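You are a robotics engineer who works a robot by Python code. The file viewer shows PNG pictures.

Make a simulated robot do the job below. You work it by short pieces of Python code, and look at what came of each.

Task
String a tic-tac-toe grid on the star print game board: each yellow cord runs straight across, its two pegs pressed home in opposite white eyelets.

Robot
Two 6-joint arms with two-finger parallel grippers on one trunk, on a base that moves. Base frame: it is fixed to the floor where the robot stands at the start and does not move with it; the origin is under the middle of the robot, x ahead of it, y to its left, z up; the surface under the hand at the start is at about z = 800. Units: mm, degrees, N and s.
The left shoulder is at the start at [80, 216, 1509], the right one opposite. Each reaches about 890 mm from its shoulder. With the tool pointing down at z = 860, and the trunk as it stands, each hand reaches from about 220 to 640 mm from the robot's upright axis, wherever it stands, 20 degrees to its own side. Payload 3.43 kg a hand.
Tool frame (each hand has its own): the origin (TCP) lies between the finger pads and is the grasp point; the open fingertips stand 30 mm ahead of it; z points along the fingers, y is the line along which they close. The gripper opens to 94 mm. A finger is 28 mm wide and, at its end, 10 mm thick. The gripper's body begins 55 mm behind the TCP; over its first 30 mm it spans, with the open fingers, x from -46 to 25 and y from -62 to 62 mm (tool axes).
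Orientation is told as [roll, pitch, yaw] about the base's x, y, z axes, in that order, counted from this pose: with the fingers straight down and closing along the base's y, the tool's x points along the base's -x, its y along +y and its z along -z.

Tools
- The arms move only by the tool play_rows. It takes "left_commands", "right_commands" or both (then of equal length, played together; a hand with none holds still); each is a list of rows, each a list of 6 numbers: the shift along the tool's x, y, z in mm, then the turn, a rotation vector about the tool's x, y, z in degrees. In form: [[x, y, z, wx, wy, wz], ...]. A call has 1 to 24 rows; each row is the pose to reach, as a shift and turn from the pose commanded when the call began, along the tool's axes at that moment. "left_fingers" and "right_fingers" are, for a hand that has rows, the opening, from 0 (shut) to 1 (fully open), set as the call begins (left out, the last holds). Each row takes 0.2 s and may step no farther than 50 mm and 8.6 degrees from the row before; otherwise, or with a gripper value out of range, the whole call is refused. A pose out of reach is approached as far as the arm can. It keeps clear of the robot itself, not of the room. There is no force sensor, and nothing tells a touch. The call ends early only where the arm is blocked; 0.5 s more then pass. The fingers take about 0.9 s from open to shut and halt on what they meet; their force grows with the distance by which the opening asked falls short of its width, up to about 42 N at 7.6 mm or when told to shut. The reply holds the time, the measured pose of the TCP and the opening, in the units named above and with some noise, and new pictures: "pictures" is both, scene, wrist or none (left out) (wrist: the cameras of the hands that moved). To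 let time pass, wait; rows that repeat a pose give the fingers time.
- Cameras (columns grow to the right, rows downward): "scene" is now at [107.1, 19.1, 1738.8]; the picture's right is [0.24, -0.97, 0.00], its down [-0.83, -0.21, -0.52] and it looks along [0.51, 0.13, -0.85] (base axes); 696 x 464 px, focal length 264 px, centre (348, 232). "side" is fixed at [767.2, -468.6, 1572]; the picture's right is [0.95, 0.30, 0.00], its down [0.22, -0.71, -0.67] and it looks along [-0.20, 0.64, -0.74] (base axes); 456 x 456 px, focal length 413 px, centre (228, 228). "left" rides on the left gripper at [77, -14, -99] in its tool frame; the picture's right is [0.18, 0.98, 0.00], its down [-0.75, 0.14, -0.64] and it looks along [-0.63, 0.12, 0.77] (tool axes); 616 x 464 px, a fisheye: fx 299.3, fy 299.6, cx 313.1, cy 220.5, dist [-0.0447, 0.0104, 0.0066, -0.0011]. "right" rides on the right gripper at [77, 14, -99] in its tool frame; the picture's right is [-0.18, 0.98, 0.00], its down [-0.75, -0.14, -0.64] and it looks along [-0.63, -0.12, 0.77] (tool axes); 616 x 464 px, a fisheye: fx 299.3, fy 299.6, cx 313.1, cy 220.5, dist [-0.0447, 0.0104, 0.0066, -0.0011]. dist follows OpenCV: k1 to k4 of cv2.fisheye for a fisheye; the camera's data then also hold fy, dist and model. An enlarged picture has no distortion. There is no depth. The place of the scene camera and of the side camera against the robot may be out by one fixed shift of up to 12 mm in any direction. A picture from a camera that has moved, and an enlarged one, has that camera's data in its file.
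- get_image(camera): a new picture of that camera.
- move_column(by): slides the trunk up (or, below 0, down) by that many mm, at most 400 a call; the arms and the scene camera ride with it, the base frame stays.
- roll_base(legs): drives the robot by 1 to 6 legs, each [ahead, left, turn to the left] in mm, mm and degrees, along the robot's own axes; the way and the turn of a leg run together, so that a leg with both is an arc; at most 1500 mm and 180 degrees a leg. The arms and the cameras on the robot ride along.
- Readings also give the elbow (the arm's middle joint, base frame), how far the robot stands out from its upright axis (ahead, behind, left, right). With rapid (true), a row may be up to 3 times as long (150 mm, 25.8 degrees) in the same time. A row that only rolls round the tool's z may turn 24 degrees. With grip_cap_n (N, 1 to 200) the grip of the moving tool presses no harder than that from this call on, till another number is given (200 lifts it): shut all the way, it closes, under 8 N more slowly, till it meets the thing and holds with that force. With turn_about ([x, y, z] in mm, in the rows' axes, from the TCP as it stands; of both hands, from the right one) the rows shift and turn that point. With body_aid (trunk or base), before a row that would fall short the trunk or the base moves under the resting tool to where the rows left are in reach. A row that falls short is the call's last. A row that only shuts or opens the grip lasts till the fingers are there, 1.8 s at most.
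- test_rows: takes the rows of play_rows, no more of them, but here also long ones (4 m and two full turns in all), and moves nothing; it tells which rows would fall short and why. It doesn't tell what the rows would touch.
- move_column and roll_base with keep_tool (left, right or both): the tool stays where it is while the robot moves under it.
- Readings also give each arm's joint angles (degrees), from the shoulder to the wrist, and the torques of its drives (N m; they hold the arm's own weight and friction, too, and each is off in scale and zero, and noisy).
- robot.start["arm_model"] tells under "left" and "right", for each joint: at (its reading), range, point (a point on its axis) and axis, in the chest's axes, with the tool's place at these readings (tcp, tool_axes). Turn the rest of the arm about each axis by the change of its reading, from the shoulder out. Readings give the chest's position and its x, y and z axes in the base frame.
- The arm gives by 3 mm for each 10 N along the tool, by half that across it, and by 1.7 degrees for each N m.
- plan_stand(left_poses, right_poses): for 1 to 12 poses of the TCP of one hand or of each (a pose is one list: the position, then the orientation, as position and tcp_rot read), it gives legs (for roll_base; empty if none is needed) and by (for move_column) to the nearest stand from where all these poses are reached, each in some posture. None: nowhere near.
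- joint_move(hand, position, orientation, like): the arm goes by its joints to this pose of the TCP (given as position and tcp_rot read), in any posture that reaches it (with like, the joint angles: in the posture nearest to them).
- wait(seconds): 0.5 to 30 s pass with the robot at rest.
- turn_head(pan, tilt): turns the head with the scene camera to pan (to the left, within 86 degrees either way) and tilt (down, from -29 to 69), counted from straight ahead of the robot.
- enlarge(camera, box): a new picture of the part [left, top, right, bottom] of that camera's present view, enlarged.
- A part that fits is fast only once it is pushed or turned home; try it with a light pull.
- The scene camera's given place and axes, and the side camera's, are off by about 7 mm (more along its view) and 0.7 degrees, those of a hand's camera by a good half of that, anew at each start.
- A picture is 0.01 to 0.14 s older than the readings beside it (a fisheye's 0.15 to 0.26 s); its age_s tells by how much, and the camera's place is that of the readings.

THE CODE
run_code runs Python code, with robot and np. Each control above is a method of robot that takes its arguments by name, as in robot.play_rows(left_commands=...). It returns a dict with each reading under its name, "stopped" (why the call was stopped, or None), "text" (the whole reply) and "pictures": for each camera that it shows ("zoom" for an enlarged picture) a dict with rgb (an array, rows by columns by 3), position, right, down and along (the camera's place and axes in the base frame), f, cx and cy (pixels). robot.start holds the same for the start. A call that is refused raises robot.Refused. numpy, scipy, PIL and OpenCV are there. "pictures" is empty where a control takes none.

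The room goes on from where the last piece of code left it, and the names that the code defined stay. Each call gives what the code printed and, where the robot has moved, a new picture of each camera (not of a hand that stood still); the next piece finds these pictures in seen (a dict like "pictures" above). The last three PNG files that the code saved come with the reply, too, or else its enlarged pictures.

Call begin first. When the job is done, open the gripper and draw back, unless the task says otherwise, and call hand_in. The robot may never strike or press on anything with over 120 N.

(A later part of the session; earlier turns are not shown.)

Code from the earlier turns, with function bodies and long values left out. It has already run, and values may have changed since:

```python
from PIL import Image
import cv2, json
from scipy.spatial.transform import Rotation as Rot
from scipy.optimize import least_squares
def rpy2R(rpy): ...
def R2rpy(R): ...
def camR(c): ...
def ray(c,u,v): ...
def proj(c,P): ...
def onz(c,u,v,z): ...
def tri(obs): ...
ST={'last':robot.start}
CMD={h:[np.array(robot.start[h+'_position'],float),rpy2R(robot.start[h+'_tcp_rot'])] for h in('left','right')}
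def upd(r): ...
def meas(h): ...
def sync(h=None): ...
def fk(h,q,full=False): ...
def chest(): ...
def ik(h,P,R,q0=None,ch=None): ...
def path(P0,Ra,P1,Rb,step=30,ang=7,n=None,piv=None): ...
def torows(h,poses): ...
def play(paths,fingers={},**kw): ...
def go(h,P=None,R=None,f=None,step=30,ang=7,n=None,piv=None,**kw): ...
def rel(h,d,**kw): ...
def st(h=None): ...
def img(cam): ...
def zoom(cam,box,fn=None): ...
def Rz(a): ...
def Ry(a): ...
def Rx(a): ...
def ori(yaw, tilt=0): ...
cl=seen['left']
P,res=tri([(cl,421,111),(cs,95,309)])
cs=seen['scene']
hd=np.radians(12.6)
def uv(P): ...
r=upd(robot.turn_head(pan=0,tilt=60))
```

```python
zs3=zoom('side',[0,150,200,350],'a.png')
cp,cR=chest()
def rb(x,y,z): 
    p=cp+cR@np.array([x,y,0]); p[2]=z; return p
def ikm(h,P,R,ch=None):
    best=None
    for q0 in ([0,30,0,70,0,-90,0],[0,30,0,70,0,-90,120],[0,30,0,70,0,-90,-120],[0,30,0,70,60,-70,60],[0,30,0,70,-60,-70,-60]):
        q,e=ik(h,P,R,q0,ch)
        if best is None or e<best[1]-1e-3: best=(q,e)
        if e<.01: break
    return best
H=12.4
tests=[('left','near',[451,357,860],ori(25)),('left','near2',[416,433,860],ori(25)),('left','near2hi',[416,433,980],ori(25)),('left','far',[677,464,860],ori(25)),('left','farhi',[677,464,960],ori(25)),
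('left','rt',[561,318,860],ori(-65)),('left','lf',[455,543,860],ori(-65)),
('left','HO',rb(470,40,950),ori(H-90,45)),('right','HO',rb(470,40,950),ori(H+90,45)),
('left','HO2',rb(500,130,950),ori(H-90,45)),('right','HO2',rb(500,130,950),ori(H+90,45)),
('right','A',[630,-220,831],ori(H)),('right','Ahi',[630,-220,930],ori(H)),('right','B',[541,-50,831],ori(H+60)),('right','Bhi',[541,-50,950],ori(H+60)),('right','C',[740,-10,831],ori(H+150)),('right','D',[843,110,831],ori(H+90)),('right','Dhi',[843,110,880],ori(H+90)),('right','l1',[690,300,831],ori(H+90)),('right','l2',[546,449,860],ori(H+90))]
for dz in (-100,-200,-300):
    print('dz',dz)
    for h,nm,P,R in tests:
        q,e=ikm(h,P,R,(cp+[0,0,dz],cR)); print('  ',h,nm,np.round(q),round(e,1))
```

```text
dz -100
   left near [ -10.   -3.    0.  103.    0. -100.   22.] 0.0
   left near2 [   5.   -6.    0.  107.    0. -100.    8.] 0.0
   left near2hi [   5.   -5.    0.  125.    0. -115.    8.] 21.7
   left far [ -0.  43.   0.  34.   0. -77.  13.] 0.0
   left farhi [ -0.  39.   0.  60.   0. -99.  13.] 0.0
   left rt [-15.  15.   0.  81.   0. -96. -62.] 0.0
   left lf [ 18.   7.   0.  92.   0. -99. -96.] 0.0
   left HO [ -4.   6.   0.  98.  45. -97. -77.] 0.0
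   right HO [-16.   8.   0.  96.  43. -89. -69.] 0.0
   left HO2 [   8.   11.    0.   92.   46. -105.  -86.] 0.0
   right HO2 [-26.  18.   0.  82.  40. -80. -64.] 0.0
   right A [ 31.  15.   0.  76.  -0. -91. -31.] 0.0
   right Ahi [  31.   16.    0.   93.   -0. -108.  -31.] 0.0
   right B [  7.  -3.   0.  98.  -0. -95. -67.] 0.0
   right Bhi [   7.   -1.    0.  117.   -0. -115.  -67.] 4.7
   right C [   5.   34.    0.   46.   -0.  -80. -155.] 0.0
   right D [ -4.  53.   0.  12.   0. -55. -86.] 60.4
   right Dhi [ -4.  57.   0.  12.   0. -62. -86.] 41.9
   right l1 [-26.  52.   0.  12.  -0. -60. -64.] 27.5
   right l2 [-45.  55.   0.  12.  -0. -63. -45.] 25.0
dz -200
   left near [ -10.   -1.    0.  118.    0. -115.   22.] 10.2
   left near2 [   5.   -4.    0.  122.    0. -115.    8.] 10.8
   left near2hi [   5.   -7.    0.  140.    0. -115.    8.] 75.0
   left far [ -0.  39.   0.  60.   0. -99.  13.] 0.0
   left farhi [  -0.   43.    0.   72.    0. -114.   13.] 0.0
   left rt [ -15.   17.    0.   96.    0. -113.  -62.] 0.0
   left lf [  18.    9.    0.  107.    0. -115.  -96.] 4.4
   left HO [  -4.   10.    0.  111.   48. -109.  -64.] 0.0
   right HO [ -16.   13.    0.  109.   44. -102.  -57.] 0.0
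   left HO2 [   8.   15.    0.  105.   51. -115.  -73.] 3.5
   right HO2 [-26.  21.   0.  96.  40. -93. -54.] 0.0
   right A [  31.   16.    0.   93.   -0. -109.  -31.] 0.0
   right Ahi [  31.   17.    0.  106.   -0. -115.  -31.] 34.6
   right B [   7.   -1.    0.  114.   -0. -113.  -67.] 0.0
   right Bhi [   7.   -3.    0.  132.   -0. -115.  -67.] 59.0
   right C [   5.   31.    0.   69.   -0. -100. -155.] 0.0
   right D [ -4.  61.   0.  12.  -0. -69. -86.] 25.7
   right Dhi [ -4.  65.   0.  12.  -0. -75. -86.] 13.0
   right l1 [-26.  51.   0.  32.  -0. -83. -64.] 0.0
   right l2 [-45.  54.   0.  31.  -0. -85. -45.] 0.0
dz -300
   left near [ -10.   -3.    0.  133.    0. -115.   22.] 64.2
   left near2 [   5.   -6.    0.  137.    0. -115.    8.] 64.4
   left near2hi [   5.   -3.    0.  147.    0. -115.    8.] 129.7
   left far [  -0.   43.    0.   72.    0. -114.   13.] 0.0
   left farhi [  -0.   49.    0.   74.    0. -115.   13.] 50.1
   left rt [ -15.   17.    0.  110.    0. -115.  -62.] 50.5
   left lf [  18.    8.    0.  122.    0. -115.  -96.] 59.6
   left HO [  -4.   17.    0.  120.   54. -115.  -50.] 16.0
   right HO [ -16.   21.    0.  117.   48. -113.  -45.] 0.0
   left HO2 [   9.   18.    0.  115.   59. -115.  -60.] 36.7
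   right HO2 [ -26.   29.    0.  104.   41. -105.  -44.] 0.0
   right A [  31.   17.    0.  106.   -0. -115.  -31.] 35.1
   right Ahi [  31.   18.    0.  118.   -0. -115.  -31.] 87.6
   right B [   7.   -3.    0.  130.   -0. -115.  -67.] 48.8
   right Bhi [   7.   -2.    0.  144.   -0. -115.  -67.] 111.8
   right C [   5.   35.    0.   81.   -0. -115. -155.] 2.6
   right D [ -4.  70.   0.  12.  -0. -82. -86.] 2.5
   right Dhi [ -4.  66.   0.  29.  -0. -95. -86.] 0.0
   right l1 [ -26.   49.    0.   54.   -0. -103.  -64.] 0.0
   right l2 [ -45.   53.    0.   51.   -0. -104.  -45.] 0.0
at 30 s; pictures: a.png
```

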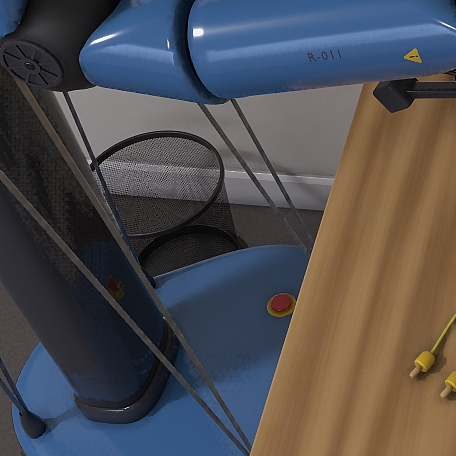

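```python
go('left',[500,440,960],ori(H)); go('right',[600,-60,980],ori(H))
r=upd(robot.move_column(by=-100,keep_tool='both')); print(r['stopped']); st(); sync()
r=robot.get_image(camera='left'); print(r.keys()); print(r['text'])
L=[]
for i in range(8):
    r=upd(robot.wait(seconds=.5)); L.append(np.r_[r['left_position'],r['left_tcp_rot'],r['right_position'],r['right_tcp_rot']])
L=np.array(L); print(L); print(L.std(0))
for i in range(4):
    c=img('left'); print(c['position'],c['along']*100)
```

```text
None
left t 33.6 pos [500.9 440.3 958.1] rpy [ 0.2  0.1 12.6] w 94.0 err [ 0.9  0.3 -1.9] [0.17 0.14 0.2 ] q [1.9, 8.3, 0.0, 101.2, -0.2, -109.7, -1.7]
right t 33.6 pos [598.  -62.2 982.2] rpy [ 0.   0.1 12.4] w 94.1 err [-2.  -2.2  2.2] [-0.02  0.1   0.  ] q [9.5, 7.8, 0.0, 105.7, 0.0, -113.6, -9.5]
dict_keys(['stopped', 'text', 'taken', 'pictures'])
taken
[[500.9 440.3 957.8   0.2   0.1  12.6 598.2 -62.2 982.2   0.    0.1  12.4]
 [500.9 440.3 957.8   0.2   0.1  12.6 598.1 -62.2 982.2   0.    0.1  12.4]
 [500.9 440.3 957.8   0.2   0.1  12.6 598.1 -62.2 982.1   0.    0.1  12.4]
 [500.9 440.3 957.7   0.2   0.1  12.6 598.1 -62.2 982.1   0.    0.1  12.4]
 [500.9 440.3 957.7   0.2   0.1  12.6 598.1 -62.2 982.1   0.    0.1  12.4]
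 [500.9 440.3 957.7   0.2   0.1  12.6 598.1 -62.2 982.1   0.    0.1  12.4]
 [500.9 440.3 957.7   0.2   0.1  12.6 598.1 -62.2 982.1   0.    0.1  12.4]
 [500.9 440.3 957.7   0.2   0.1  12.6 598.1 -62.2 982.1   0.    0.1  12.4]]
[0.   0.   0.05 0.   0.   0.   0.03 0.   0.04 0.   0.   0.  ]
[ 428.9  409.8 1059.3] [ 58.8   25.57 -76.74]
[ 428.9  409.8 1059.3] [ 58.8   25.57 -76.74]
[ 428.9  409.8 1059.3] [ 58.8   25.57 -76.74]
[ 428.9  409.8 1059.3] [ 58.8   25.57 -76.74]
at 38 s; pictures: scene, right, left, side
```

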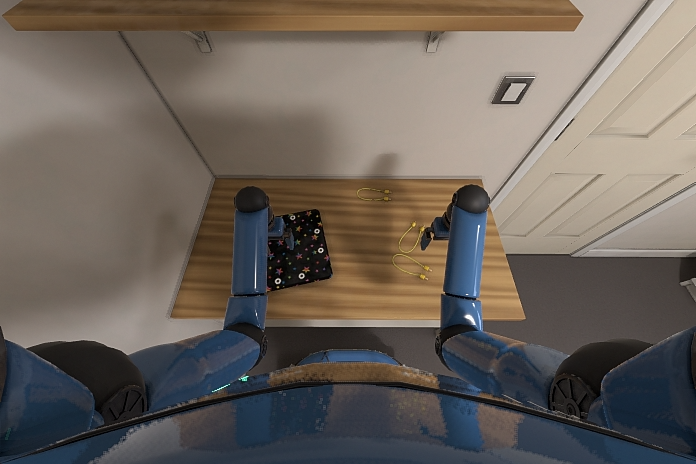

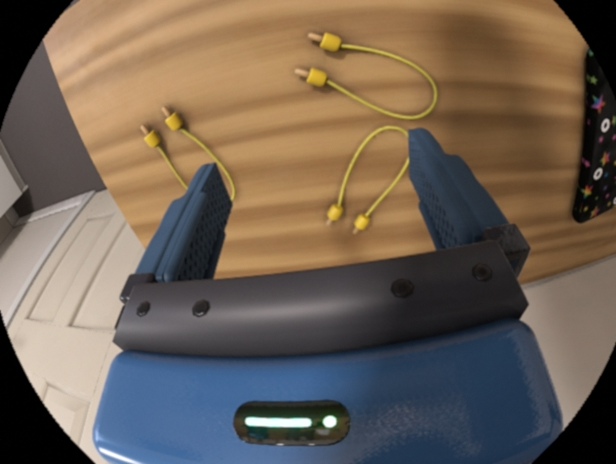

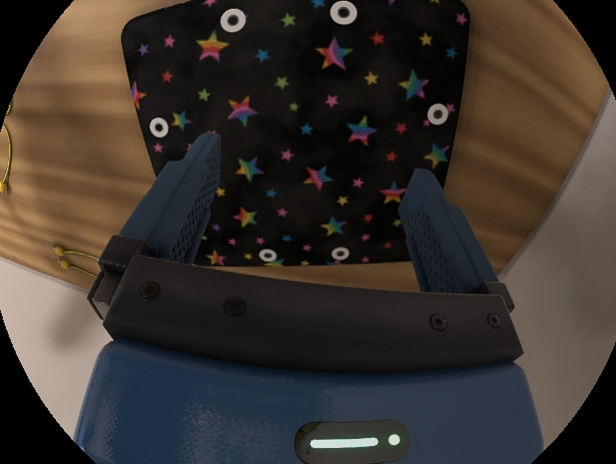

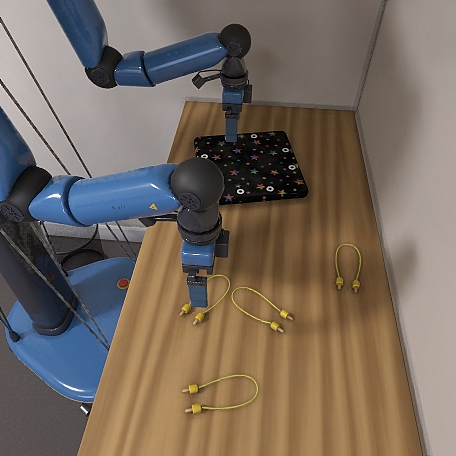

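```python
def snap(h,w=.5):
    r=upd(robot.wait(seconds=w)); c=dict(img(h)); c['tcp']=meas(h); c['q']=r[h+'_joint angles']; c['hand']=h; return c
CAL={'left':[],'right':[]}
poses=[([500,440,950],ori(H)),([560,440,940],ori(25)),([640,470,900],ori(25)),([560,380,920],ori(70)),([560,430,940],ori(115)),([500,520,920],ori(115)),([520,450,930],ori(60,20)),([470,400,900],ori(25)),([520,470,940],ori(-25)),([530,470,940],ori(-65)),([580,370,900],ori(-65)),([560,420,930],ori(-70,25)),([600,450,950],ori(0,20))]
for P,R in poses:
    q,e=ikm('left',P,R)
    if e>1: print('skip',P,q); continue
    go('left',P,R); CAL['left'].append(snap('left')); st('left')
def sheet(ims,fn,cols=4,sc=.5):
    ims=[cv2.resize(i,None,fx=sc,fy=sc,interpolation=cv2.INTER_AREA) if sc!=1 else i for i in ims]
    h=max(i.shape[0] for i in ims); w=max(i.shape[1] for i in ims); rows=-(-len(ims)//cols)
    o=np.zeros((rows*h,cols*w,3),np.uint8)
    for k,i in enumerate(ims): o[k//cols*h:k//cols*h+i.shape[0],k%cols*w:k%cols*w+i.shape[1]]=i
    Image.fromarray(o).save(fn)
sheet([c['rgb'] for c in CAL['left']],'a.png')
```

```text
left t 38.7 pos [500.6 440.3 952.2] rpy [-0.3  0.1 12.2] w 94.0 err [0.6 0.3 2.2] [-0.31  0.03 -0.2 ] q [2.2, 7.9, 0.0, 100.1, 0.3, -108.2, -2.3]
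left t 40.2 pos [559.2 440.9 942.2] rpy [-0.3  0.  24.9] w 94.0 err [-0.8  0.9  2.2] [-0.27 -0.13 -0.1 ] q [0.3, 16.5, 0.0, 86.7, 0.3, -103.1, 12.4]
left t 42.0 pos [639.9 468.8 901. ] rpy [-0.3  0.  24.9] w 94.0 err [-0.1 -1.2  1. ] [-0.27 -0.13 -0.1 ] q [1.4, 32.6, 0.0, 54.2, 0.3, -86.7, 11.2]
left t 44.3 pos [559.  380.6 920.3] rpy [ 0.1  0.2 69.8] w 94.0 err [-1.   0.6  0.3] [-0.15  0.16 -0.2 ] q [-7.3, 14.9, 0.0, 85.2, 0.2, -100.2, 64.8]
left t 46.6 pos [562.7 431.5 942.2] rpy [  0.    0.2 115. ] w 94.0 err [2.7 1.5 2.2] [-0.18 -0.08 -0.  ] q [-1.1, 16.6, 0.0, 86.6, 0.2, -103.2, 103.6]
left t 48.3 pos [500.7 519.9 920.9] rpy [  0.    0.2 114.9] w 94.0 err [ 0.7 -0.1  0.9] [-0.18 -0.08 -0.1 ] q [12.6, 11.2, 0.0, 90.4, 0.2, -101.7, 89.9]
left t 51.0 pos [520.2 449.8 932.4] rpy [ -0.3 -19.9  59.9] w 94.0 err [ 0.2 -0.2  2.4] [-0.23 -0.19 -0.2 ] q [-4.7, 3.0, 0.0, 100.4, -15.4, -90.7, 50.3]
left t 53.1 pos [469.4 399.6 901.3] rpy [-0.2  0.  24.8] w 94.0 err [-0.6 -0.4  1.3] [-0.18 -0.08 -0.2 ] q [-2.9, 0.9, 0.0, 99.7, 0.3, -100.4, 15.2]
left t 55.7 pos [521.7 471.  940.4] rpy [ -0.2  -0.4 -25.1] w 94.0 err [1.7 1.  0.4] [-0.35 -0.28 -0.1 ] q [5.4, 11.9, 0.0, 93.1, 0.4, -104.9, -42.7]
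left t 58.0 pos [531.4 469.3 941. ] rpy [  0.   -0.4 -65.2] w 94.0 err [ 1.4 -0.7  1. ] [-0.36 -0.17 -0.2 ] q [5.1, 13.4, 0.0, 91.1, 0.4, -104.4, -82.5]
left t 59.9 pos [580.1 371.6 901.5] rpy [  0.1  -0.3 -65.2] w 94.0 err [0.1 1.6 1.5] [-0.23 -0.22 -0.2 ] q [-8.5, 17.9, 0.0, 77.6, 0.4, -95.4, -69.0]
left t 61.7 pos [561.4 418.9 930.8] rpy [  0.2 -25.3 -70.1] w 94.0 err [ 1.4 -1.1  0.8] [-0.22 -0.27 -0.02] q [8.7, 14.5, 0.0, 84.2, 25.6, -98.1, -87.3]
left t 64.8 pos [600.2 449.3 951.2] rpy [ -0.4 -20.1  -0.2] w 94.0 err [ 0.2 -0.7  1.2] [-0.38 -0.1  -0.34] q [2.4, 12.3, 0.0, 92.2, 5.4, -85.0, -14.6]
at 65 s; pictures: scene, left, side, a.png
```

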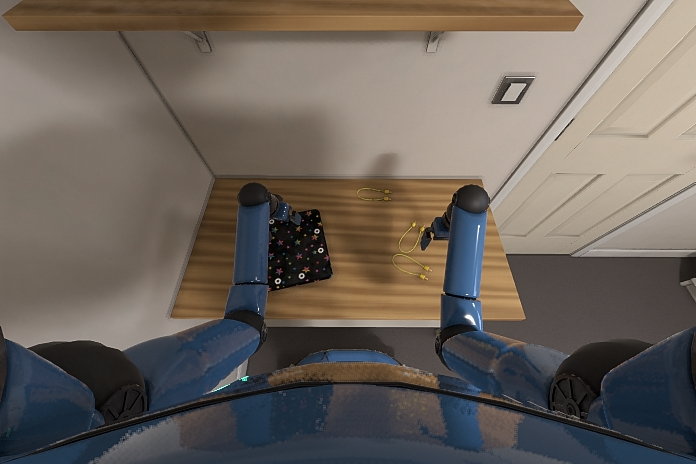

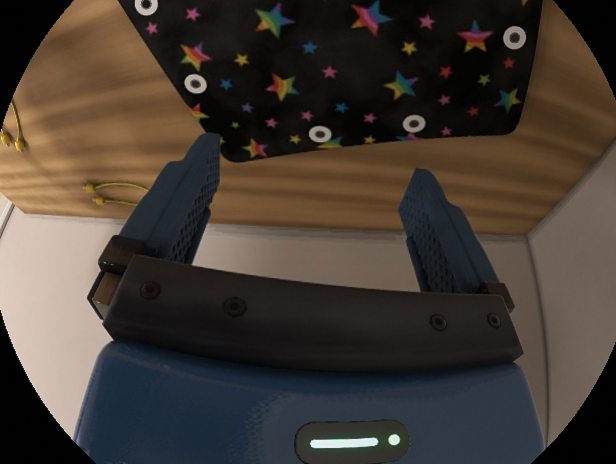

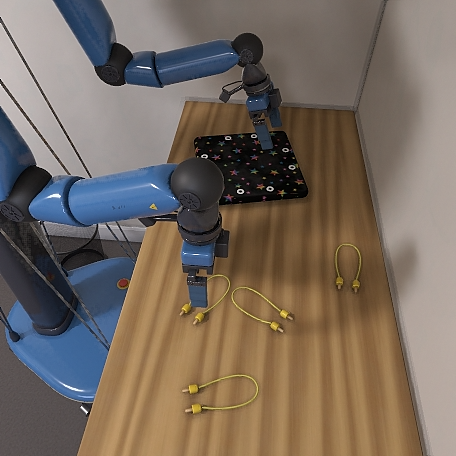

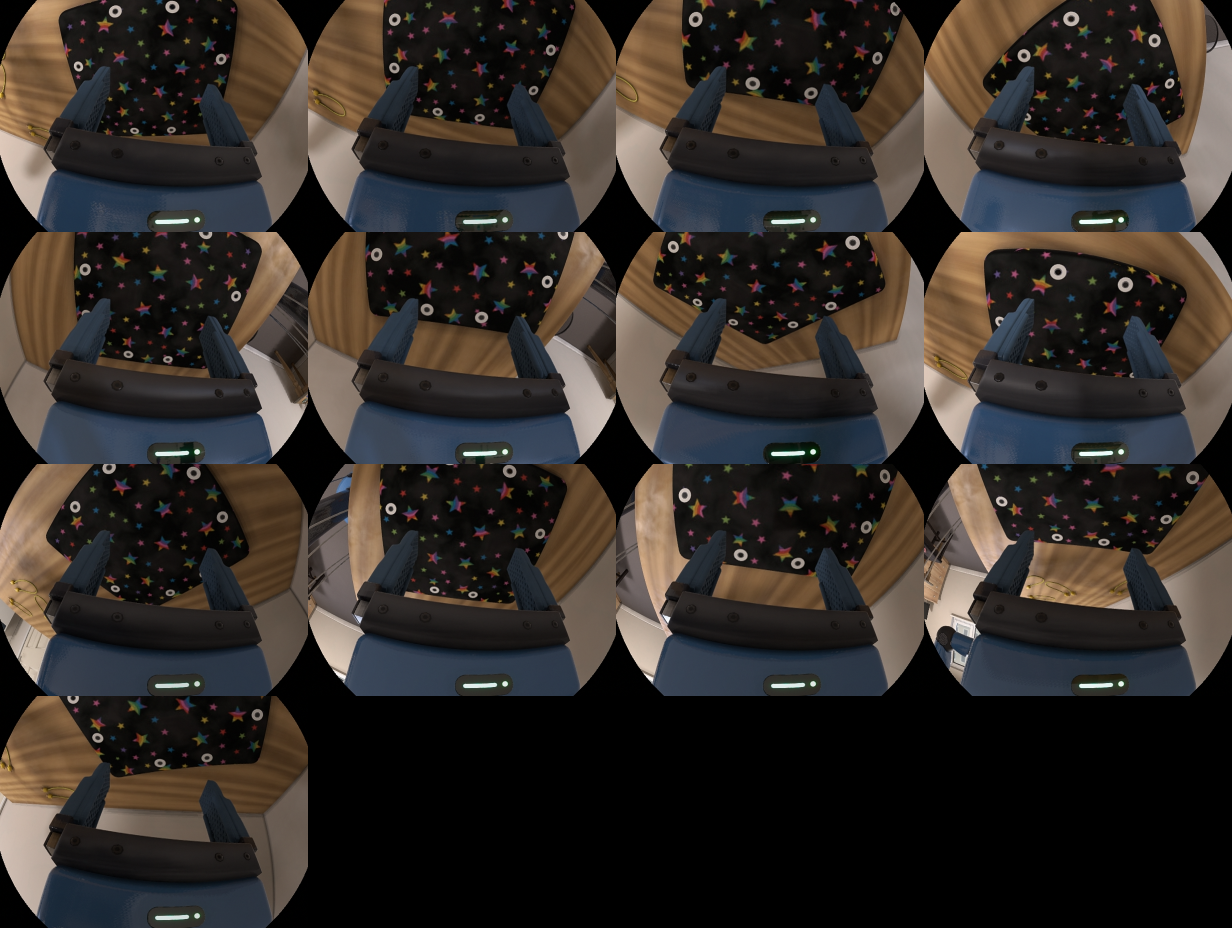

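```python
from scipy import ndimage as ndi
EY={'N1':[451,357,825],'N2':[416,433,825],'F1':[677,464,825],'F2':[643,540,825],'R1':[561,318,825],'R2':[636,354,825],'L1':[455,543,825],'L2':[530,579,825]}
EY={k:np.array(v,float) for k,v in EY.items()}
def rectify(c,C,half=25,res=.2,ax=None):
    g=np.arange(-half,half+1e-6,res); X,Y=np.meshgrid(g,g)
    a,b=(np.array([1.,0,0]),np.array([0,1.,0])) if ax is None else ax
    P=C+X.reshape(-1,1)*a+Y.reshape(-1,1)*b
    u=proj(c,P).astype(np.float32)
    return cv2.remap(c['rgb'],u[:,0].reshape(X.shape),u[:,1].reshape(X.shape),cv2.INTER_CUBIC,borderValue=0),g
def ring(c,C,half=28):
    u=proj(c,C)
    if not(5<u[0]<c['rgb'].shape[1]-5 and 5<u[1]<c['rgb'].shape[0]-5): return None
    im,g=rectify(c,C,half); m=im.min(2).astype(float); m=ndi.gaussian_filter(m,1)
    hi=np.percentile(m,97); 
    if hi<70: return None
    b=(m>(hi+15)/2).astype(np.uint8)
    cs,_=cv2.findContours(b,cv2.RETR_EXTERNAL,cv2.CHAIN_APPROX_NONE)
    best=None
    for k in cs:
        if len(k)<150: continue
        p=g[0]+k[:,0,:]*(g[1]-g[0])
        s=least_squares(lambda x:np.hypot(p[:,0]-x[0],p[:,1]-x[1])-x[2],[*p.mean(0),10],loss='soft_l1',f_scale=.2)
        e=np.sqrt(np.mean(s.fun**2))
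        if 7<s.x[2]<13 and e<.33 and (best is None or e<best[1]): best=(s.x,e)
    if best is None: return None
    return proj(c,C+[best[0][0],best[0][1],0]),best[0][2],best[1]
def nommount(c):
    p,R=c['tcp']; return R.T@(c['position']-p),R.T@camR(c)
def orth(M):
    u,s,v=np.linalg.svd(M); return u@v
MOUNT={}
def setcam(c,m=None):
    t,Rm=MOUNT[c['hand']] if m is None else m; p,R=c['tcp']; d=dict(c); d['position']=p+R@t; M=R@Rm
    d['right'],d['down'],d['along']=M.T; return d
ms=[nommount(c) for c in CAL['left']]
print(np.array([m[0] for m in ms]).std(0))
MOUNT['left']=(np.mean([m[0] for m in ms],0),orth(np.mean([m[1] for m in ms],0))); NOM={'left':MOUNT['left']}
print(MOUNT['left'])
def calib(h,EY,fixE=False):
    obs=[]
    for i,c in enumerate(CAL[h]):
        cc=setcam(c)
        for k,C in EY.items():
            o=ring(cc,C)
            if o is not None: obs.append((i,k,o[0],o[1]))
    ks=list(EY)
    def unpack(x):
        return (NOM[h][0]+x[:3],NOM[h][1]@Rot.from_rotvec(np.radians(x[3:6])).as_matrix()),{k:EY[k]+x[6+3*j:9+3*j] for j,k in enumerate(ks)}
    def f(x):
        m,E=unpack(x); cs=[setcam(c,m) for c in CAL[h]]
        return np.r_[np.concatenate([proj(cs[i],E[k])-u for i,k,u,_ in obs]),x[6:]*(10 if fixE else .001)]
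    s=least_squares(f,np.zeros(6+3*len(ks)),loss='soft_l1',f_scale=.5)
    m,E=unpack(s.x); res=s.fun[:2*len(obs)].reshape(-1,2)
    print(len(obs),'obs; mount delta',s.x[:6],'rms',np.sqrt((res**2).mean()),'radius',np.mean([o[3] for o in obs]))
    for i in range(len(CAL[h])):
        j=[n for n,o in enumerate(obs) if o[0]==i]
        if j: print(i,len(j),res[j].mean(0),res[j].std(0))
    return m,E
for it in range(2):
    MOUNT['left'],EY=calib('left',EY)
for k,v in EY.items(): print(k,v)
for a,b in [('N1','F1'),('N2','F2'),('R1','L1'),('R2','L2'),('N1','N2'),('R1','R2')]: 
    d=EY[b]-EY[a]; print(a,b,np.linalg.norm(d),np.degrees(np.arctan2(d[1],d[0])))
```

```text
[1.05 1.32 0.72]
(array([ 78.03, -14.13, -99.07]), array([[ 0.18, -0.75, -0.63],
       [ 0.98,  0.14,  0.12],
       [-0.  , -0.64,  0.77]]))
60 obs; mount delta [-5.59 -1.85  5.29  0.05  0.21  0.31] rms 0.7146214993367809 radius 9.897328451843107
0 6 [0.24 0.29] [0.41 0.19]
1 6 [-0.17 -0.59] [0.43 0.17]
2 4 [-0.08 -0.06] [0.27 0.25]
3 4 [-1.43 -0.28] [0.46 0.57]
4 4 [ 1.22 -0.74] [0.5  0.53]
5 4 [0.38 0.43] [0.41 0.7 ]
6 6 [-0.05  0.08] [0.38 0.2 ]
7 2 [-0.07  2.41] [0.39 0.18]
8 5 [-0.11  0.4 ] [0.29 0.35]
9 5 [ 0.41 -0.56] [0.5  0.32]
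10 5 [-1.11  0.09] [0.27 0.21]
11 5 [-0.11 -0.24] [0.31 0.47]
12 4 [0.61 0.28] [0.22 0.15]
60 obs; mount delta [-5.59 -1.85  5.29  0.05  0.21  0.31] rms 0.7130494682329269 radius 9.51871638635986
0 6 [0.24 0.29] [0.41 0.19]
1 6 [-0.17 -0.6 ] [0.43 0.17]
2 4 [-0.08 -0.06] [0.27 0.25]
3 4 [-1.43 -0.27] [0.47 0.57]
4 4 [ 1.22 -0.75] [0.5  0.52]
5 4 [0.38 0.43] [0.41 0.7 ]
6 6 [-0.05  0.08] [0.37 0.2 ]
7 2 [-0.07  2.4 ] [0.39 0.19]
8 5 [-0.11  0.4 ] [0.29 0.34]
9 5 [ 0.4  -0.57] [0.5  0.31]
10 5 [-1.11  0.09] [0.27 0.21]
11 5 [-0.11 -0.23] [0.32 0.46]
12 4 [0.61 0.28] [0.23 0.16]
N1 [456.12 357.03 826.84]
N2 [422.   428.8  827.71]
F1 [672.7  458.15 827.94]
F2 [638.91 529.96 828.29]
R1 [562.04 318.68 827.65]
R2 [634.24 352.38 827.67]
L1 [460.89 535.74 827.36]
L2 [533.34 568.65 828.1 ]
N1 F1 239.02056878015009 25.029142326928426
N2 F2 239.34157625603433 25.002941213028397
R1 L1 239.46700343666032 114.9865120972768
R2 L2 238.65077689913858 115.0128174408569
N1 N2 79.47944197133342 115.42725077746742
R1 R2 79.68024419783255 25.022938190434743
at 65 s; pictures: none, as the robot has not moved
```

```python
for c,(P,R) in zip(CAL['left'],poses):
    t,Rm=nommount(c); p,Rt=c['tcp']
    print(Rt@(t-NOM['left'][0]), np.degrees(Rot.from_matrix(Rt@Rm@NOM['left'][1].T@Rt.T).as_rotvec()), 'cam-derived tcp - cmd', c['position']-camR(c)@NOM['left'][1].T@NOM['left'][0]-P)
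    c['tcp_read']=c['tcp']; c['cmd']=(np.array(P,float),R)
def tcp_from_cam(c,h):
    R=orth(camR(c))@NOM[h][1].T; return c['position']-R@NOM[h][0],R
for src in ('cmd','cam'):
    for c in CAL['left']: c['tcp']=c['cmd'] if src=='cmd' else tcp_from_cam(c,'left')
    print(src); m,E=calib('left',EY)
for k,v in E.items(): print(k,v)
```

```text
[-0.38  0.26 -0.38] [-0.1   0.09 -0.04] cam-derived tcp - cmd [0.09 0.34 1.65]
[-1.05 -1.   -0.64] [0.03 0.02 0.12] cam-derived tcp - cmd [-1.99  0.08  1.55]
[ 0.95 -0.2   0.66] [ 0.04 -0.06  0.2 ] cam-derived tcp - cmd [ 0.79 -1.11  1.77]
[ 0.   -0.66 -0.42] [-0.1  -0.04 -0.03] cam-derived tcp - cmd [-0.88 -0.22 -0.24]
[-1.74 -0.47 -0.14] [-0.09  0.03 -0.18] cam-derived tcp - cmd [1.11 1.02 1.98]
[-2.72  0.71  1.06] [-0.07  0.03 -0.15] cam-derived tcp - cmd [-1.92  0.61  1.9 ]
[-1.16  1.9  -0.46] [-0.03  0.07  0.02] cam-derived tcp - cmd [-1.08  1.68  1.84]
[ 1.15  0.84 -0.22] [-0.05 -0.1  -0.06] cam-derived tcp - cmd [0.76 0.28 1.15]
[-1.87 -0.31  0.43] [-0.01  0.06  0.05] cam-derived tcp - cmd [-0.25  0.74  0.75]
[-1.85  0.47 -0.82] [-0.02  0.   -0.02] cam-derived tcp - cmd [-0.48 -0.29  0.21]
[-1.67 -1.7  -0.84] [-0.12  0.    0.04] cam-derived tcp - cmd [-1.52 -0.27  0.79]
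[-1.27  0.    1.02] [-0.04  0.02 -0.02] cam-derived tcp - cmd [ 0.08 -1.16  1.88]
[-1.2   0.76  0.59] [ 0.11 -0.12  0.1 ] cam-derived tcp - cmd [-0.89  0.37  2.04]
cmd
60 obs; mount delta [-3.99 -1.37  6.21 -0.11  0.24  0.01] rms 0.6916215034963884 radius 9.443150141620237
0 6 [-0.3  -0.16] [0.19 0.26]
1 6 [ 0.88 -0.63] [0.35 0.26]
2 4 [-0.99 -0.19] [0.23 0.29]
3 4 [ 0.02 -0.05] [0.63 0.22]
4 4 [-1.57 -0.07] [0.31 0.2 ]
5 4 [0.26 1.73] [0.12 0.27]
6 6 [0.1  0.04] [0.29 0.2 ]
7 2 [-0.78 -0.06] [0.35 0.26]
8 5 [0.4  0.94] [0.33 0.16]
9 5 [0.23 0.25] [0.1  0.16]
10 5 [-0.44 -0.8 ] [0.33 0.28]
11 5 [0.69 0.4 ] [0.26 0.23]
12 4 [-0.11 -0.26] [0.07 0.16]
cam
60 obs; mount delta [-3.37 -1.02  2.8  -0.16  0.16 -0.09] rms 0.5299012201292909 radius 9.515049192969778
0 6 [ 0.25 -0.3 ] [0.17 0.28]
1 6 [0.11 0.13] [0.2  0.13]
2 4 [ 0.91 -0.96] [0.38 0.42]
3 4 [-0.53  0.77] [0.29 0.4 ]
4 4 [ 0.46 -0.1 ] [0.33 0.17]
5 4 [-0.24  0.49] [0.29 0.19]
6 6 [-0.58 -0.46] [0.22 0.32]
7 2 [ 0.03 -1.38] [0.1  0.43]
8 5 [-0.07  0.32] [0.2  0.34]
9 5 [ 0.16 -0.09] [0.5  0.51]
10 5 [0.25 0.25] [0.4  0.17]
11 5 [-0.08 -0.04] [0.27 0.14]
12 4 [-0.48  0.2 ] [0.28 0.08]
N1 [454.38 355.73 828.21]
N2 [420.08 428.24 829.11]
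F1 [673.42 459.44 827.21]
F2 [638.52 532.24 827.44]
R1 [561.34 316.89 827.75]
R2 [634.66 351.38 827.22]
L1 [457.66 535.84 827.94]
L2 [530.65 570.61 827.59]
at 65 s; pictures: none, as the robot has not moved
```

```python
def nomfrom(h):
    s=-1 if h=='left' else 1
    t=np.array([77.,14*s,-99.])
    return t
NOM['left']=(nomfrom('left'),NOM['left'][1])
Mi=np.diag([1,-1,1.])
NOM['right']=(nomfrom('right'),Mi@NOM['left'][1]@np.diag([-1,1,1.]))
print(NOM['right'][1],np.linalg.det(NOM['right'][1]))
def fuse(c):
    h=c['hand']; a=c['tcp_read']; b=tcp_from_cam(c,h)
    c['tcp']=((a[0]+b[0])/2,orth(a[1]+b[1])); return c
def snap(h,w=.5):
    r=upd(robot.wait(seconds=w)); c=dict(img(h)); c['tcp_read']=meas(h); c['q']=r[h+'_joint angles']; c['hand']=h; c['cmd']=tuple(CMD[h]); c['chest']=chest(); return fuse(c)
for c in CAL['left']: fuse(c)
m,E=calib('left',EY); MOUNT['left']=m; EY=E
for k,v in E.items(): print(k,v)
# fk source
cp,cR=chest()
for c in CAL['left']:
    p,R=fk('left',c['q']); print(cp+cR@p-c['tcp'][0], c['tcp'][0]-c['cmd'][0])
go('left',[430,500,960],ori(H))
MOUNT['right']=NOM['right']
rposes=[([540,250,930],ori(60)),([520,300,900],ori(100)),([540,340,900],ori(115)),([600,280,900],ori(115)),([480,330,910],ori(40)),([480,300,930],ori(100,25))]
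for P,R in rposes: print(ikm('right',P,R))
```

```text
[[-0.18 -0.75 -0.63]
 [ 0.98 -0.14 -0.12]
 [ 0.   -0.64  0.77]] 1.0000000000000004
60 obs; mount delta [-3.9  -1.38  3.91 -0.07  0.16  0.1 ] rms 0.41745132717407546 radius 9.515920698465974
0 6 [ 0.26 -0.04] [0.21 0.15]
1 6 [-0.03 -0.2 ] [0.26 0.08]
2 4 [ 0.36 -0.41] [0.05 0.25]
3 4 [-1.02  0.17] [0.4  0.17]
4 4 [ 0.82 -0.45] [0.23 0.35]
5 4 [0.04 0.5 ] [0.13 0.23]
6 6 [-0.32 -0.17] [0.09 0.2 ]
7 2 [-0.05  0.27] [0.15 0.06]
8 5 [-0.06  0.34] [0.14 0.18]
9 5 [ 0.32 -0.35] [0.5 0.3]
10 5 [-0.39  0.21] [0.2  0.17]
11 5 [-0.05 -0.09] [0.16 0.23]
12 4 [0.06 0.33] [0.22 0.13]
N1 [455.17 356.32 827.5 ]
N2 [420.9  428.48 828.3 ]
F1 [673.24 458.82 827.58]
F2 [638.77 531.15 828.  ]
R1 [561.73 317.79 827.82]
R2 [634.55 351.82 827.48]
L1 [459.26 535.79 827.78]
L2 [531.98 569.65 827.99]
[ 1.21 -0.16 -0.42] [-0.15  0.15  1.97]
[ 1.79 -0.56  0.1 ] [-1.83  0.21  1.91]
[ 1.03 -0.03  1.06] [-0.09 -1.43  1.41]
[ 1.6  -0.27  0.98] [-1.06 -0.32  0.07]
[ 0.27 -1.69  0.13] [2.18 0.82 2.13]
[ 0.23 -0.52  0.34] [-0.33 -0.19  1.44]
[ 0.88 -0.18  0.32] [-0.63  0.28  1.98]
[ 2.43 -0.57  1.48] [-0.36 -0.33  1.26]
[ 1.83 -1.25  1.34] [0.23 1.03 0.61]
[1.56 0.55 1.59] [ 0.18 -0.05  0.63]
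[ 1.12 -0.42  1.44] [-0.99  1.1   1.18]
[ 0.92 -0.43  0.89] [ 0.52 -0.7   1.15]
[ 1.98 -0.72  1.16] [-0.83 -0.23  1.48]
(array([ -32.43,   18.51,    0.  ,   81.67,   -0.01, -100.17,  -15.17]), 7.606809566921639e-13)
(array([-38.2 ,  22.67,   0.  ,  70.  ,  -0.01, -92.67, -49.4 ]), 4.868055105950064e-13)
(array([-39.26,  31.55,   0.  ,  55.59,  -0.01, -87.13, -63.34]), 2.791871535570696e-13)
(array([-30.17,  30.84,   0.  ,  56.79,  -0.01, -87.63, -72.43]), 9.118380868735286e-13)
(array([-44.01,  22.64,   0.  ,  71.85,  -0.01, -94.48,  16.41]), 2.751624738551939e-13)
(array([-33.35,   9.03,   0.  ,  91.32,  20.12, -85.4 , -53.22]), 4.850628324305637e-13)
at 67 s; pictures: scene, left, side
```

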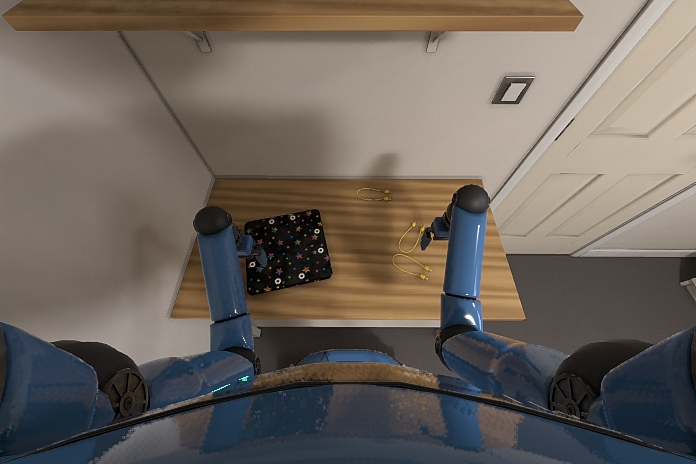

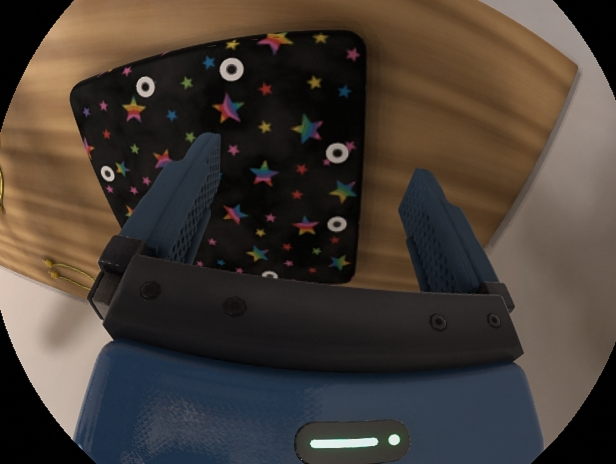

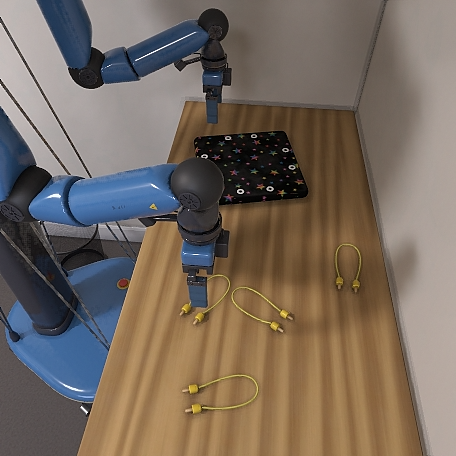

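```python
go('left',[420,520,960],ori(H))
go('right',[540,100,950],ori(40))
rposes=[([540,250,930],ori(60)),([520,300,900],ori(100)),([540,340,900],ori(115)),([600,280,900],ori(115)),([560,320,890],ori(70)),([500,320,900],ori(40)),([470,320,900],ori(0)),([560,320,890],ori(-30)),([560,300,920],ori(30,20)),([480,300,930],ori(100,25)),([530,280,920],ori(140))]
for P,R in rposes:
    q,e=ikm('right',P,R)
    if e>1: print('skip',P,q); continue
    go('right',P,R); CAL['right'].append(snap('right'))
sheet([c['rgb'] for c in CAL['right']],'a.png')
for it in range(2):
    MOUNT['right'],E=calib('right',EY,True)
go('right',[540,100,950],ori(70))
```

```text
38 obs; mount delta [-4.29 -0.72  1.09 -0.18  0.2  -0.  ] rms 0.8811423691917709 radius 9.86824488427195
0 4 [-0.13 -0.45] [0.29 0.21]
1 2 [0.36 0.02] [0.38 0.18]
2 3 [0.87 0.29] [0.45 0.53]
3 2 [ 0.88 -0.05] [0.37 0.47]
4 4 [-0.08 -0.23] [0.52 0.61]
5 4 [0.32 1.48] [0.39 0.36]
6 5 [-0.62 -1.36] [0.39 0.66]
7 2 [-0.49  1.31] [0.4  0.37]
8 4 [-0.73 -0.91] [0.66 0.65]
9 4 [0.24 0.18] [0.34 0.67]
10 4 [-0.12  1.27] [0.28 0.42]
37 obs; mount delta [-4.24 -0.75  1.11 -0.19  0.21  0.  ] rms 0.8918822410943854 radius 9.853174924736955
0 4 [-0.14 -0.48] [0.29 0.21]
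1 2 [0.37 0.  ] [0.38 0.17]
2 3 [0.87 0.3 ] [0.45 0.52]
3 2 [ 0.88 -0.06] [0.37 0.47]
4 4 [-0.09 -0.23] [0.51 0.61]
5 4 [0.32 1.47] [0.4  0.36]
6 5 [-0.63 -1.37] [0.37 0.66]
7 2 [-0.49  1.3 ] [0.39 0.37]
8 3 [-0.92 -1.2 ] [0.64 0.51]
9 4 [0.22 0.17] [0.34 0.65]
10 4 [-0.13  1.27] [0.29 0.42]
at 95 s; pictures: scene, right, left, side, a.png
```

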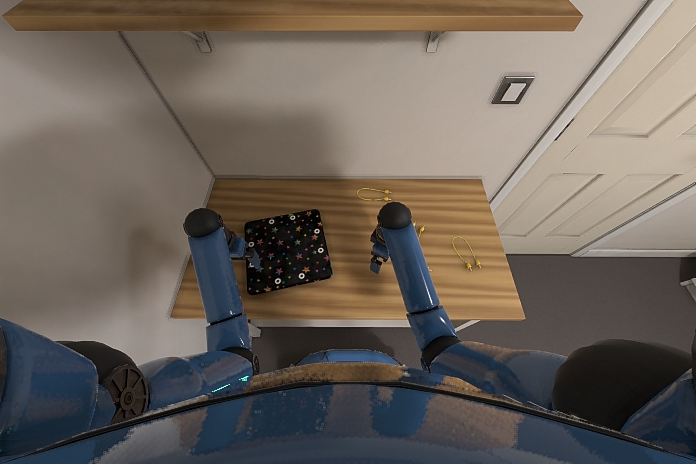

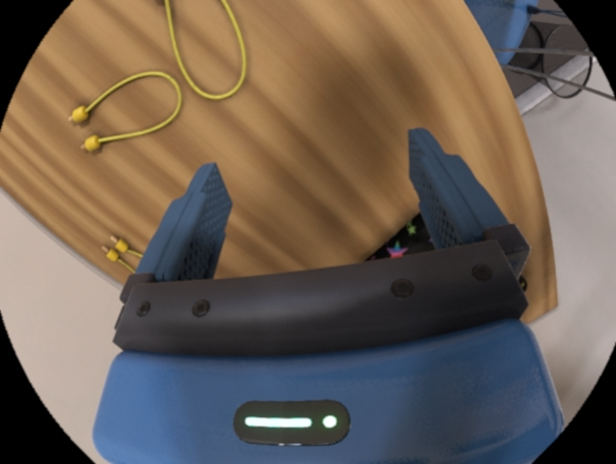

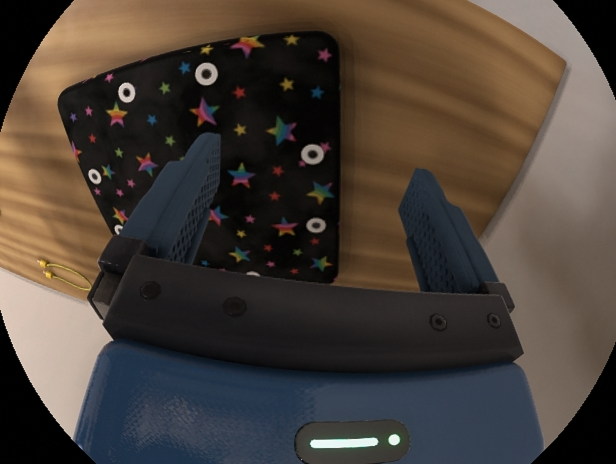

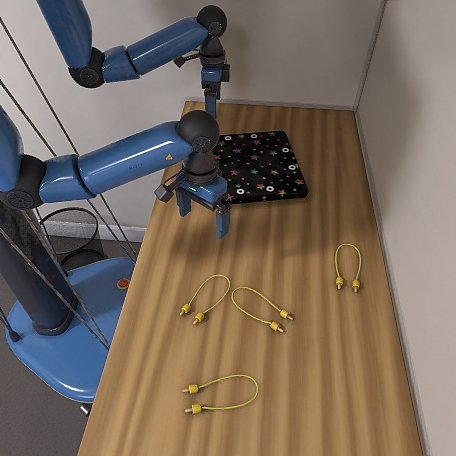

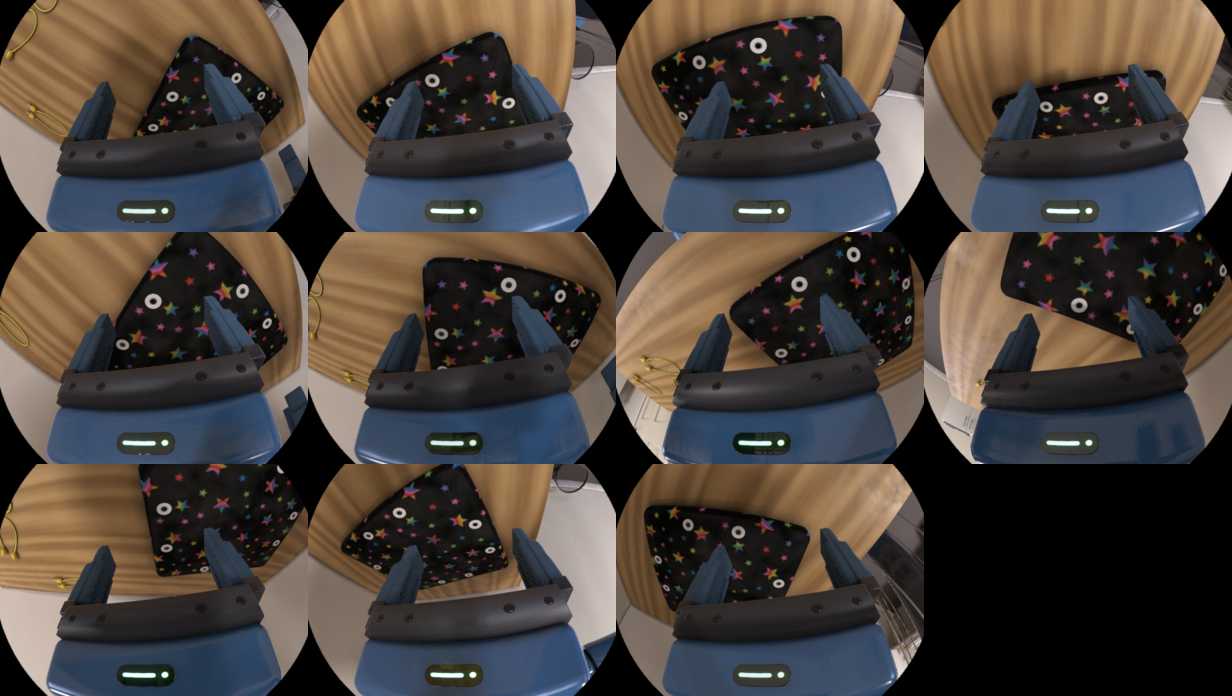

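```python
def calib2(h,EY):
    obs=[]
    for i,c in enumerate(CAL[h]):
        cc=setcam(c)
        for k,C in EY.items():
            o=ring(cc,C)
            if o is not None: obs.append((i,k,o[0],o[1]))
    n=len(CAL[h])
    cen=np.mean(list(EY.values()),0); a=np.radians(25.0)
    loc={'N1':(-120,-40),'N2':(-120,40),'F1':(120,-40),'F2':(120,40),'R1':(-40,-120),'R2':(40,-120),'L1':(-40,120),'L2':(40,120)}
    def unpack(x):
        m=(NOM[h][0]+x[:3],NOM[h][1]@Rot.from_rotvec(np.radians(x[3:6])).as_matrix())
        E={k:cen+x[6:9]+Rz(25+x[9])@np.array([*v,0])*(1+x[10]/240) for k,v in loc.items()}
        return m,E
    def f(x):
        m,E=unpack(x); d=x[11:].reshape(n,6); cs=[]
        for c,e in zip(CAL[h],d):
            c2=dict(c); c2['tcp']=(c['tcp'][0]+e[:3],Rot.from_rotvec(np.radians(e[3:])).as_matrix()@c['tcp'][1]); cs.append(setcam(c2,m))
        return np.r_[np.concatenate([proj(cs[i],E[k])-u for i,k,u,_ in obs])/.15,(d/np.array([.6,.6,.5,.06,.06,.06])).ravel(),x[:3]/4,x[3:6]/.4]
    s=least_squares(f,np.zeros(11+6*n),loss='soft_l1',f_scale=2)
    cov=np.linalg.inv(s.jac.T@s.jac)
    print(h,'x',s.x[:11],'\n sd',np.sqrt(np.diag(cov))[:11],'rms px',np.sqrt(np.mean((s.fun[:2*len(obs)]*.15)**2)),'pose dev',s.x[11:].reshape(n,6).std(0))
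    return unpack(s.x)
mL,EL=calib2('left',EY); mR,ER=calib2('right',EY)
MOUNT['left']=mL; MOUNT['right']=mR; EY=EL
play({'left':[tuple(CMD['left'])]*3,'right':[tuple(CMD['right'])]*3},{'left':0,'right':0})
def zsnap(h,P,half=40,base=None):
    c=base if base is not None else snap(h); cc=setcam(c); u=proj(cc,P)
    box=np.array([u[0]-half,u[1]-half,u[0]+half,u[1]+half])
    box[[0,2]]+=max(0,-box[0])-max(0,box[2]-616); box[[1,3]]+=max(0,-box[1])-max(0,box[3]-464)
    z=dict(zoom(h,box)); z['hand']=h; z['tcp']=c['tcp']; z['base']=c
    # zoom axes relative to the raw camera
    Mrel=camR(c).T@camR(z); M=camR(cc)@Mrel
    z['position']=cc['position']; z['right'],z['down'],z['along']=orth(M).T
    return z
def draw(c,lines,col=(255,0,0),im=None):
    im=c['rgb'].copy() if im is None else im
    for L in lines:
        u=np.atleast_2d(proj(c,np.array(L)))
        if len(u)==1: cv2.drawMarker(im,tuple(np.round(u[0]).astype(int).tolist()),col,cv2.MARKER_CROSS,9,1)
        else: cv2.polylines(im,[np.round(u*16).astype(np.int32)],False,col,1,cv2.LINE_AA,4)
    return im
def t2w(c,pts): return np.array(pts,float)@c['tcp'][1].T+c['tcp'][0]
ims=[]
for h in('left','right'):
    c=snap(h); z=zsnap(h,t2w(c,[0,0,20]),55,c); print(ST['last'][h+'_width'])
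    ims.append(draw(z,[t2w(z,[[14,0,0],[14,0,30],[-14,0,30]]),t2w(z,[[14,-10,0],[14,-10,30],[14,10,30],[14,10,0]])]))
sheet(ims,'a.png',2,1)
```

```text
left x [-3.55 -1.04  3.82 -0.12  0.04  0.09 -0.03 -0.02 -0.05  0.15  0.91] 
 sd [0.33 0.29 1.08 0.03 0.09 0.09 0.22 0.23 1.18 0.12 0.7 ] rms px 0.07875912572423807 pose dev [0.34 0.39 0.31 0.02 0.02 0.03]
right x [-4.74 -1.12 -0.33 -0.23  0.18  0.08  0.4  -0.36  1.95  0.34 -0.47] 
 sd [0.49 0.38 1.25 0.06 0.11 0.11 0.44 0.66 1.42 0.15 1.07] rms px 0.04885088199128113 pose dev [0.38 0.34 0.44 0.01 0.02 0.03]
0.3
0.0
at 98 s; pictures: scene, right, left, side, a.png
```

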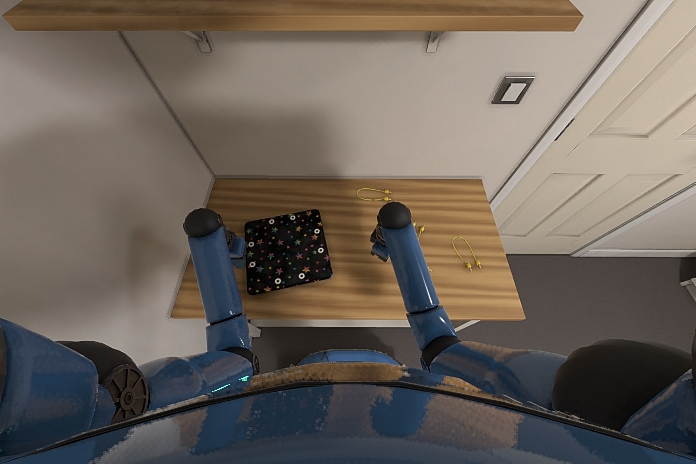

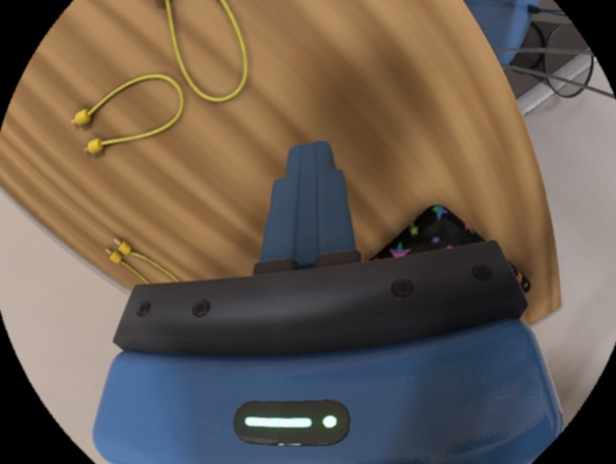

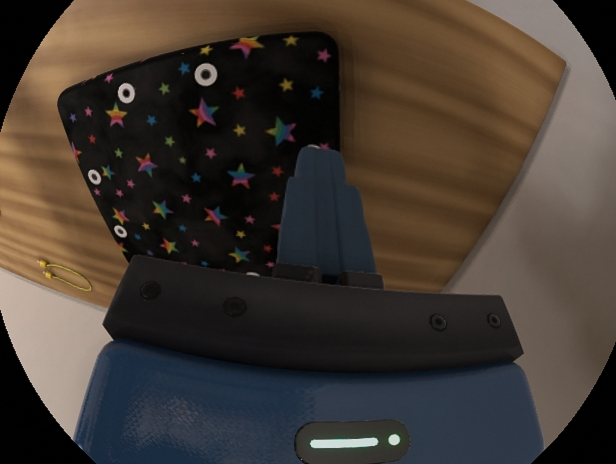

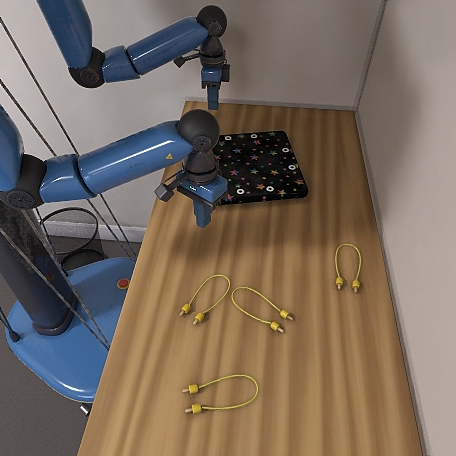

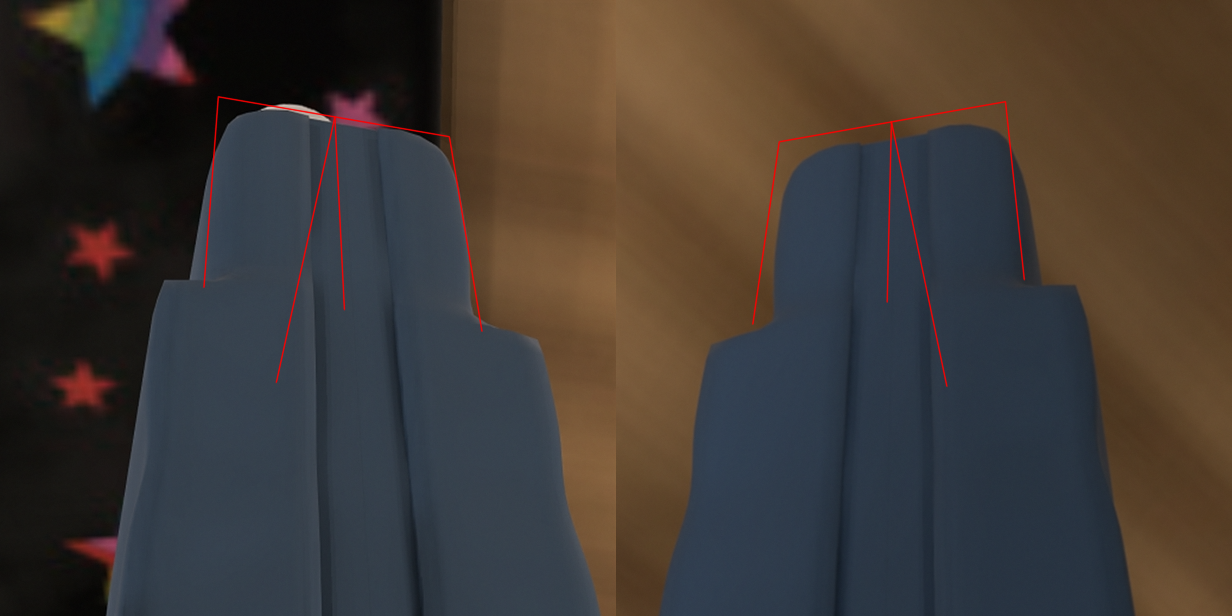

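```python
MOUNT['right']=(mR[0]+[0,0,1.4],mR[1])
play({'left':[tuple(CMD['left'])]*2,'right':[tuple(CMD['right'])]*2},{'left':1,'right':1})
V=[]
for P,R in [([555,-45,870],ori(70)),([570,-55,870],ori(-15)),([545,-55,870],ori(150))]:
    go('right',P,R); c=snap('right'); V.append(zsnap('right',np.array([558,-58,808.]),55,c))
sheet([z['rgb'] for z in V],'a.png',2,1)
go('right',[570,20,930],ori(70)); cfull=snap('right')
```

```text
at 115 s; pictures: scene, right, left, side, a.png
```

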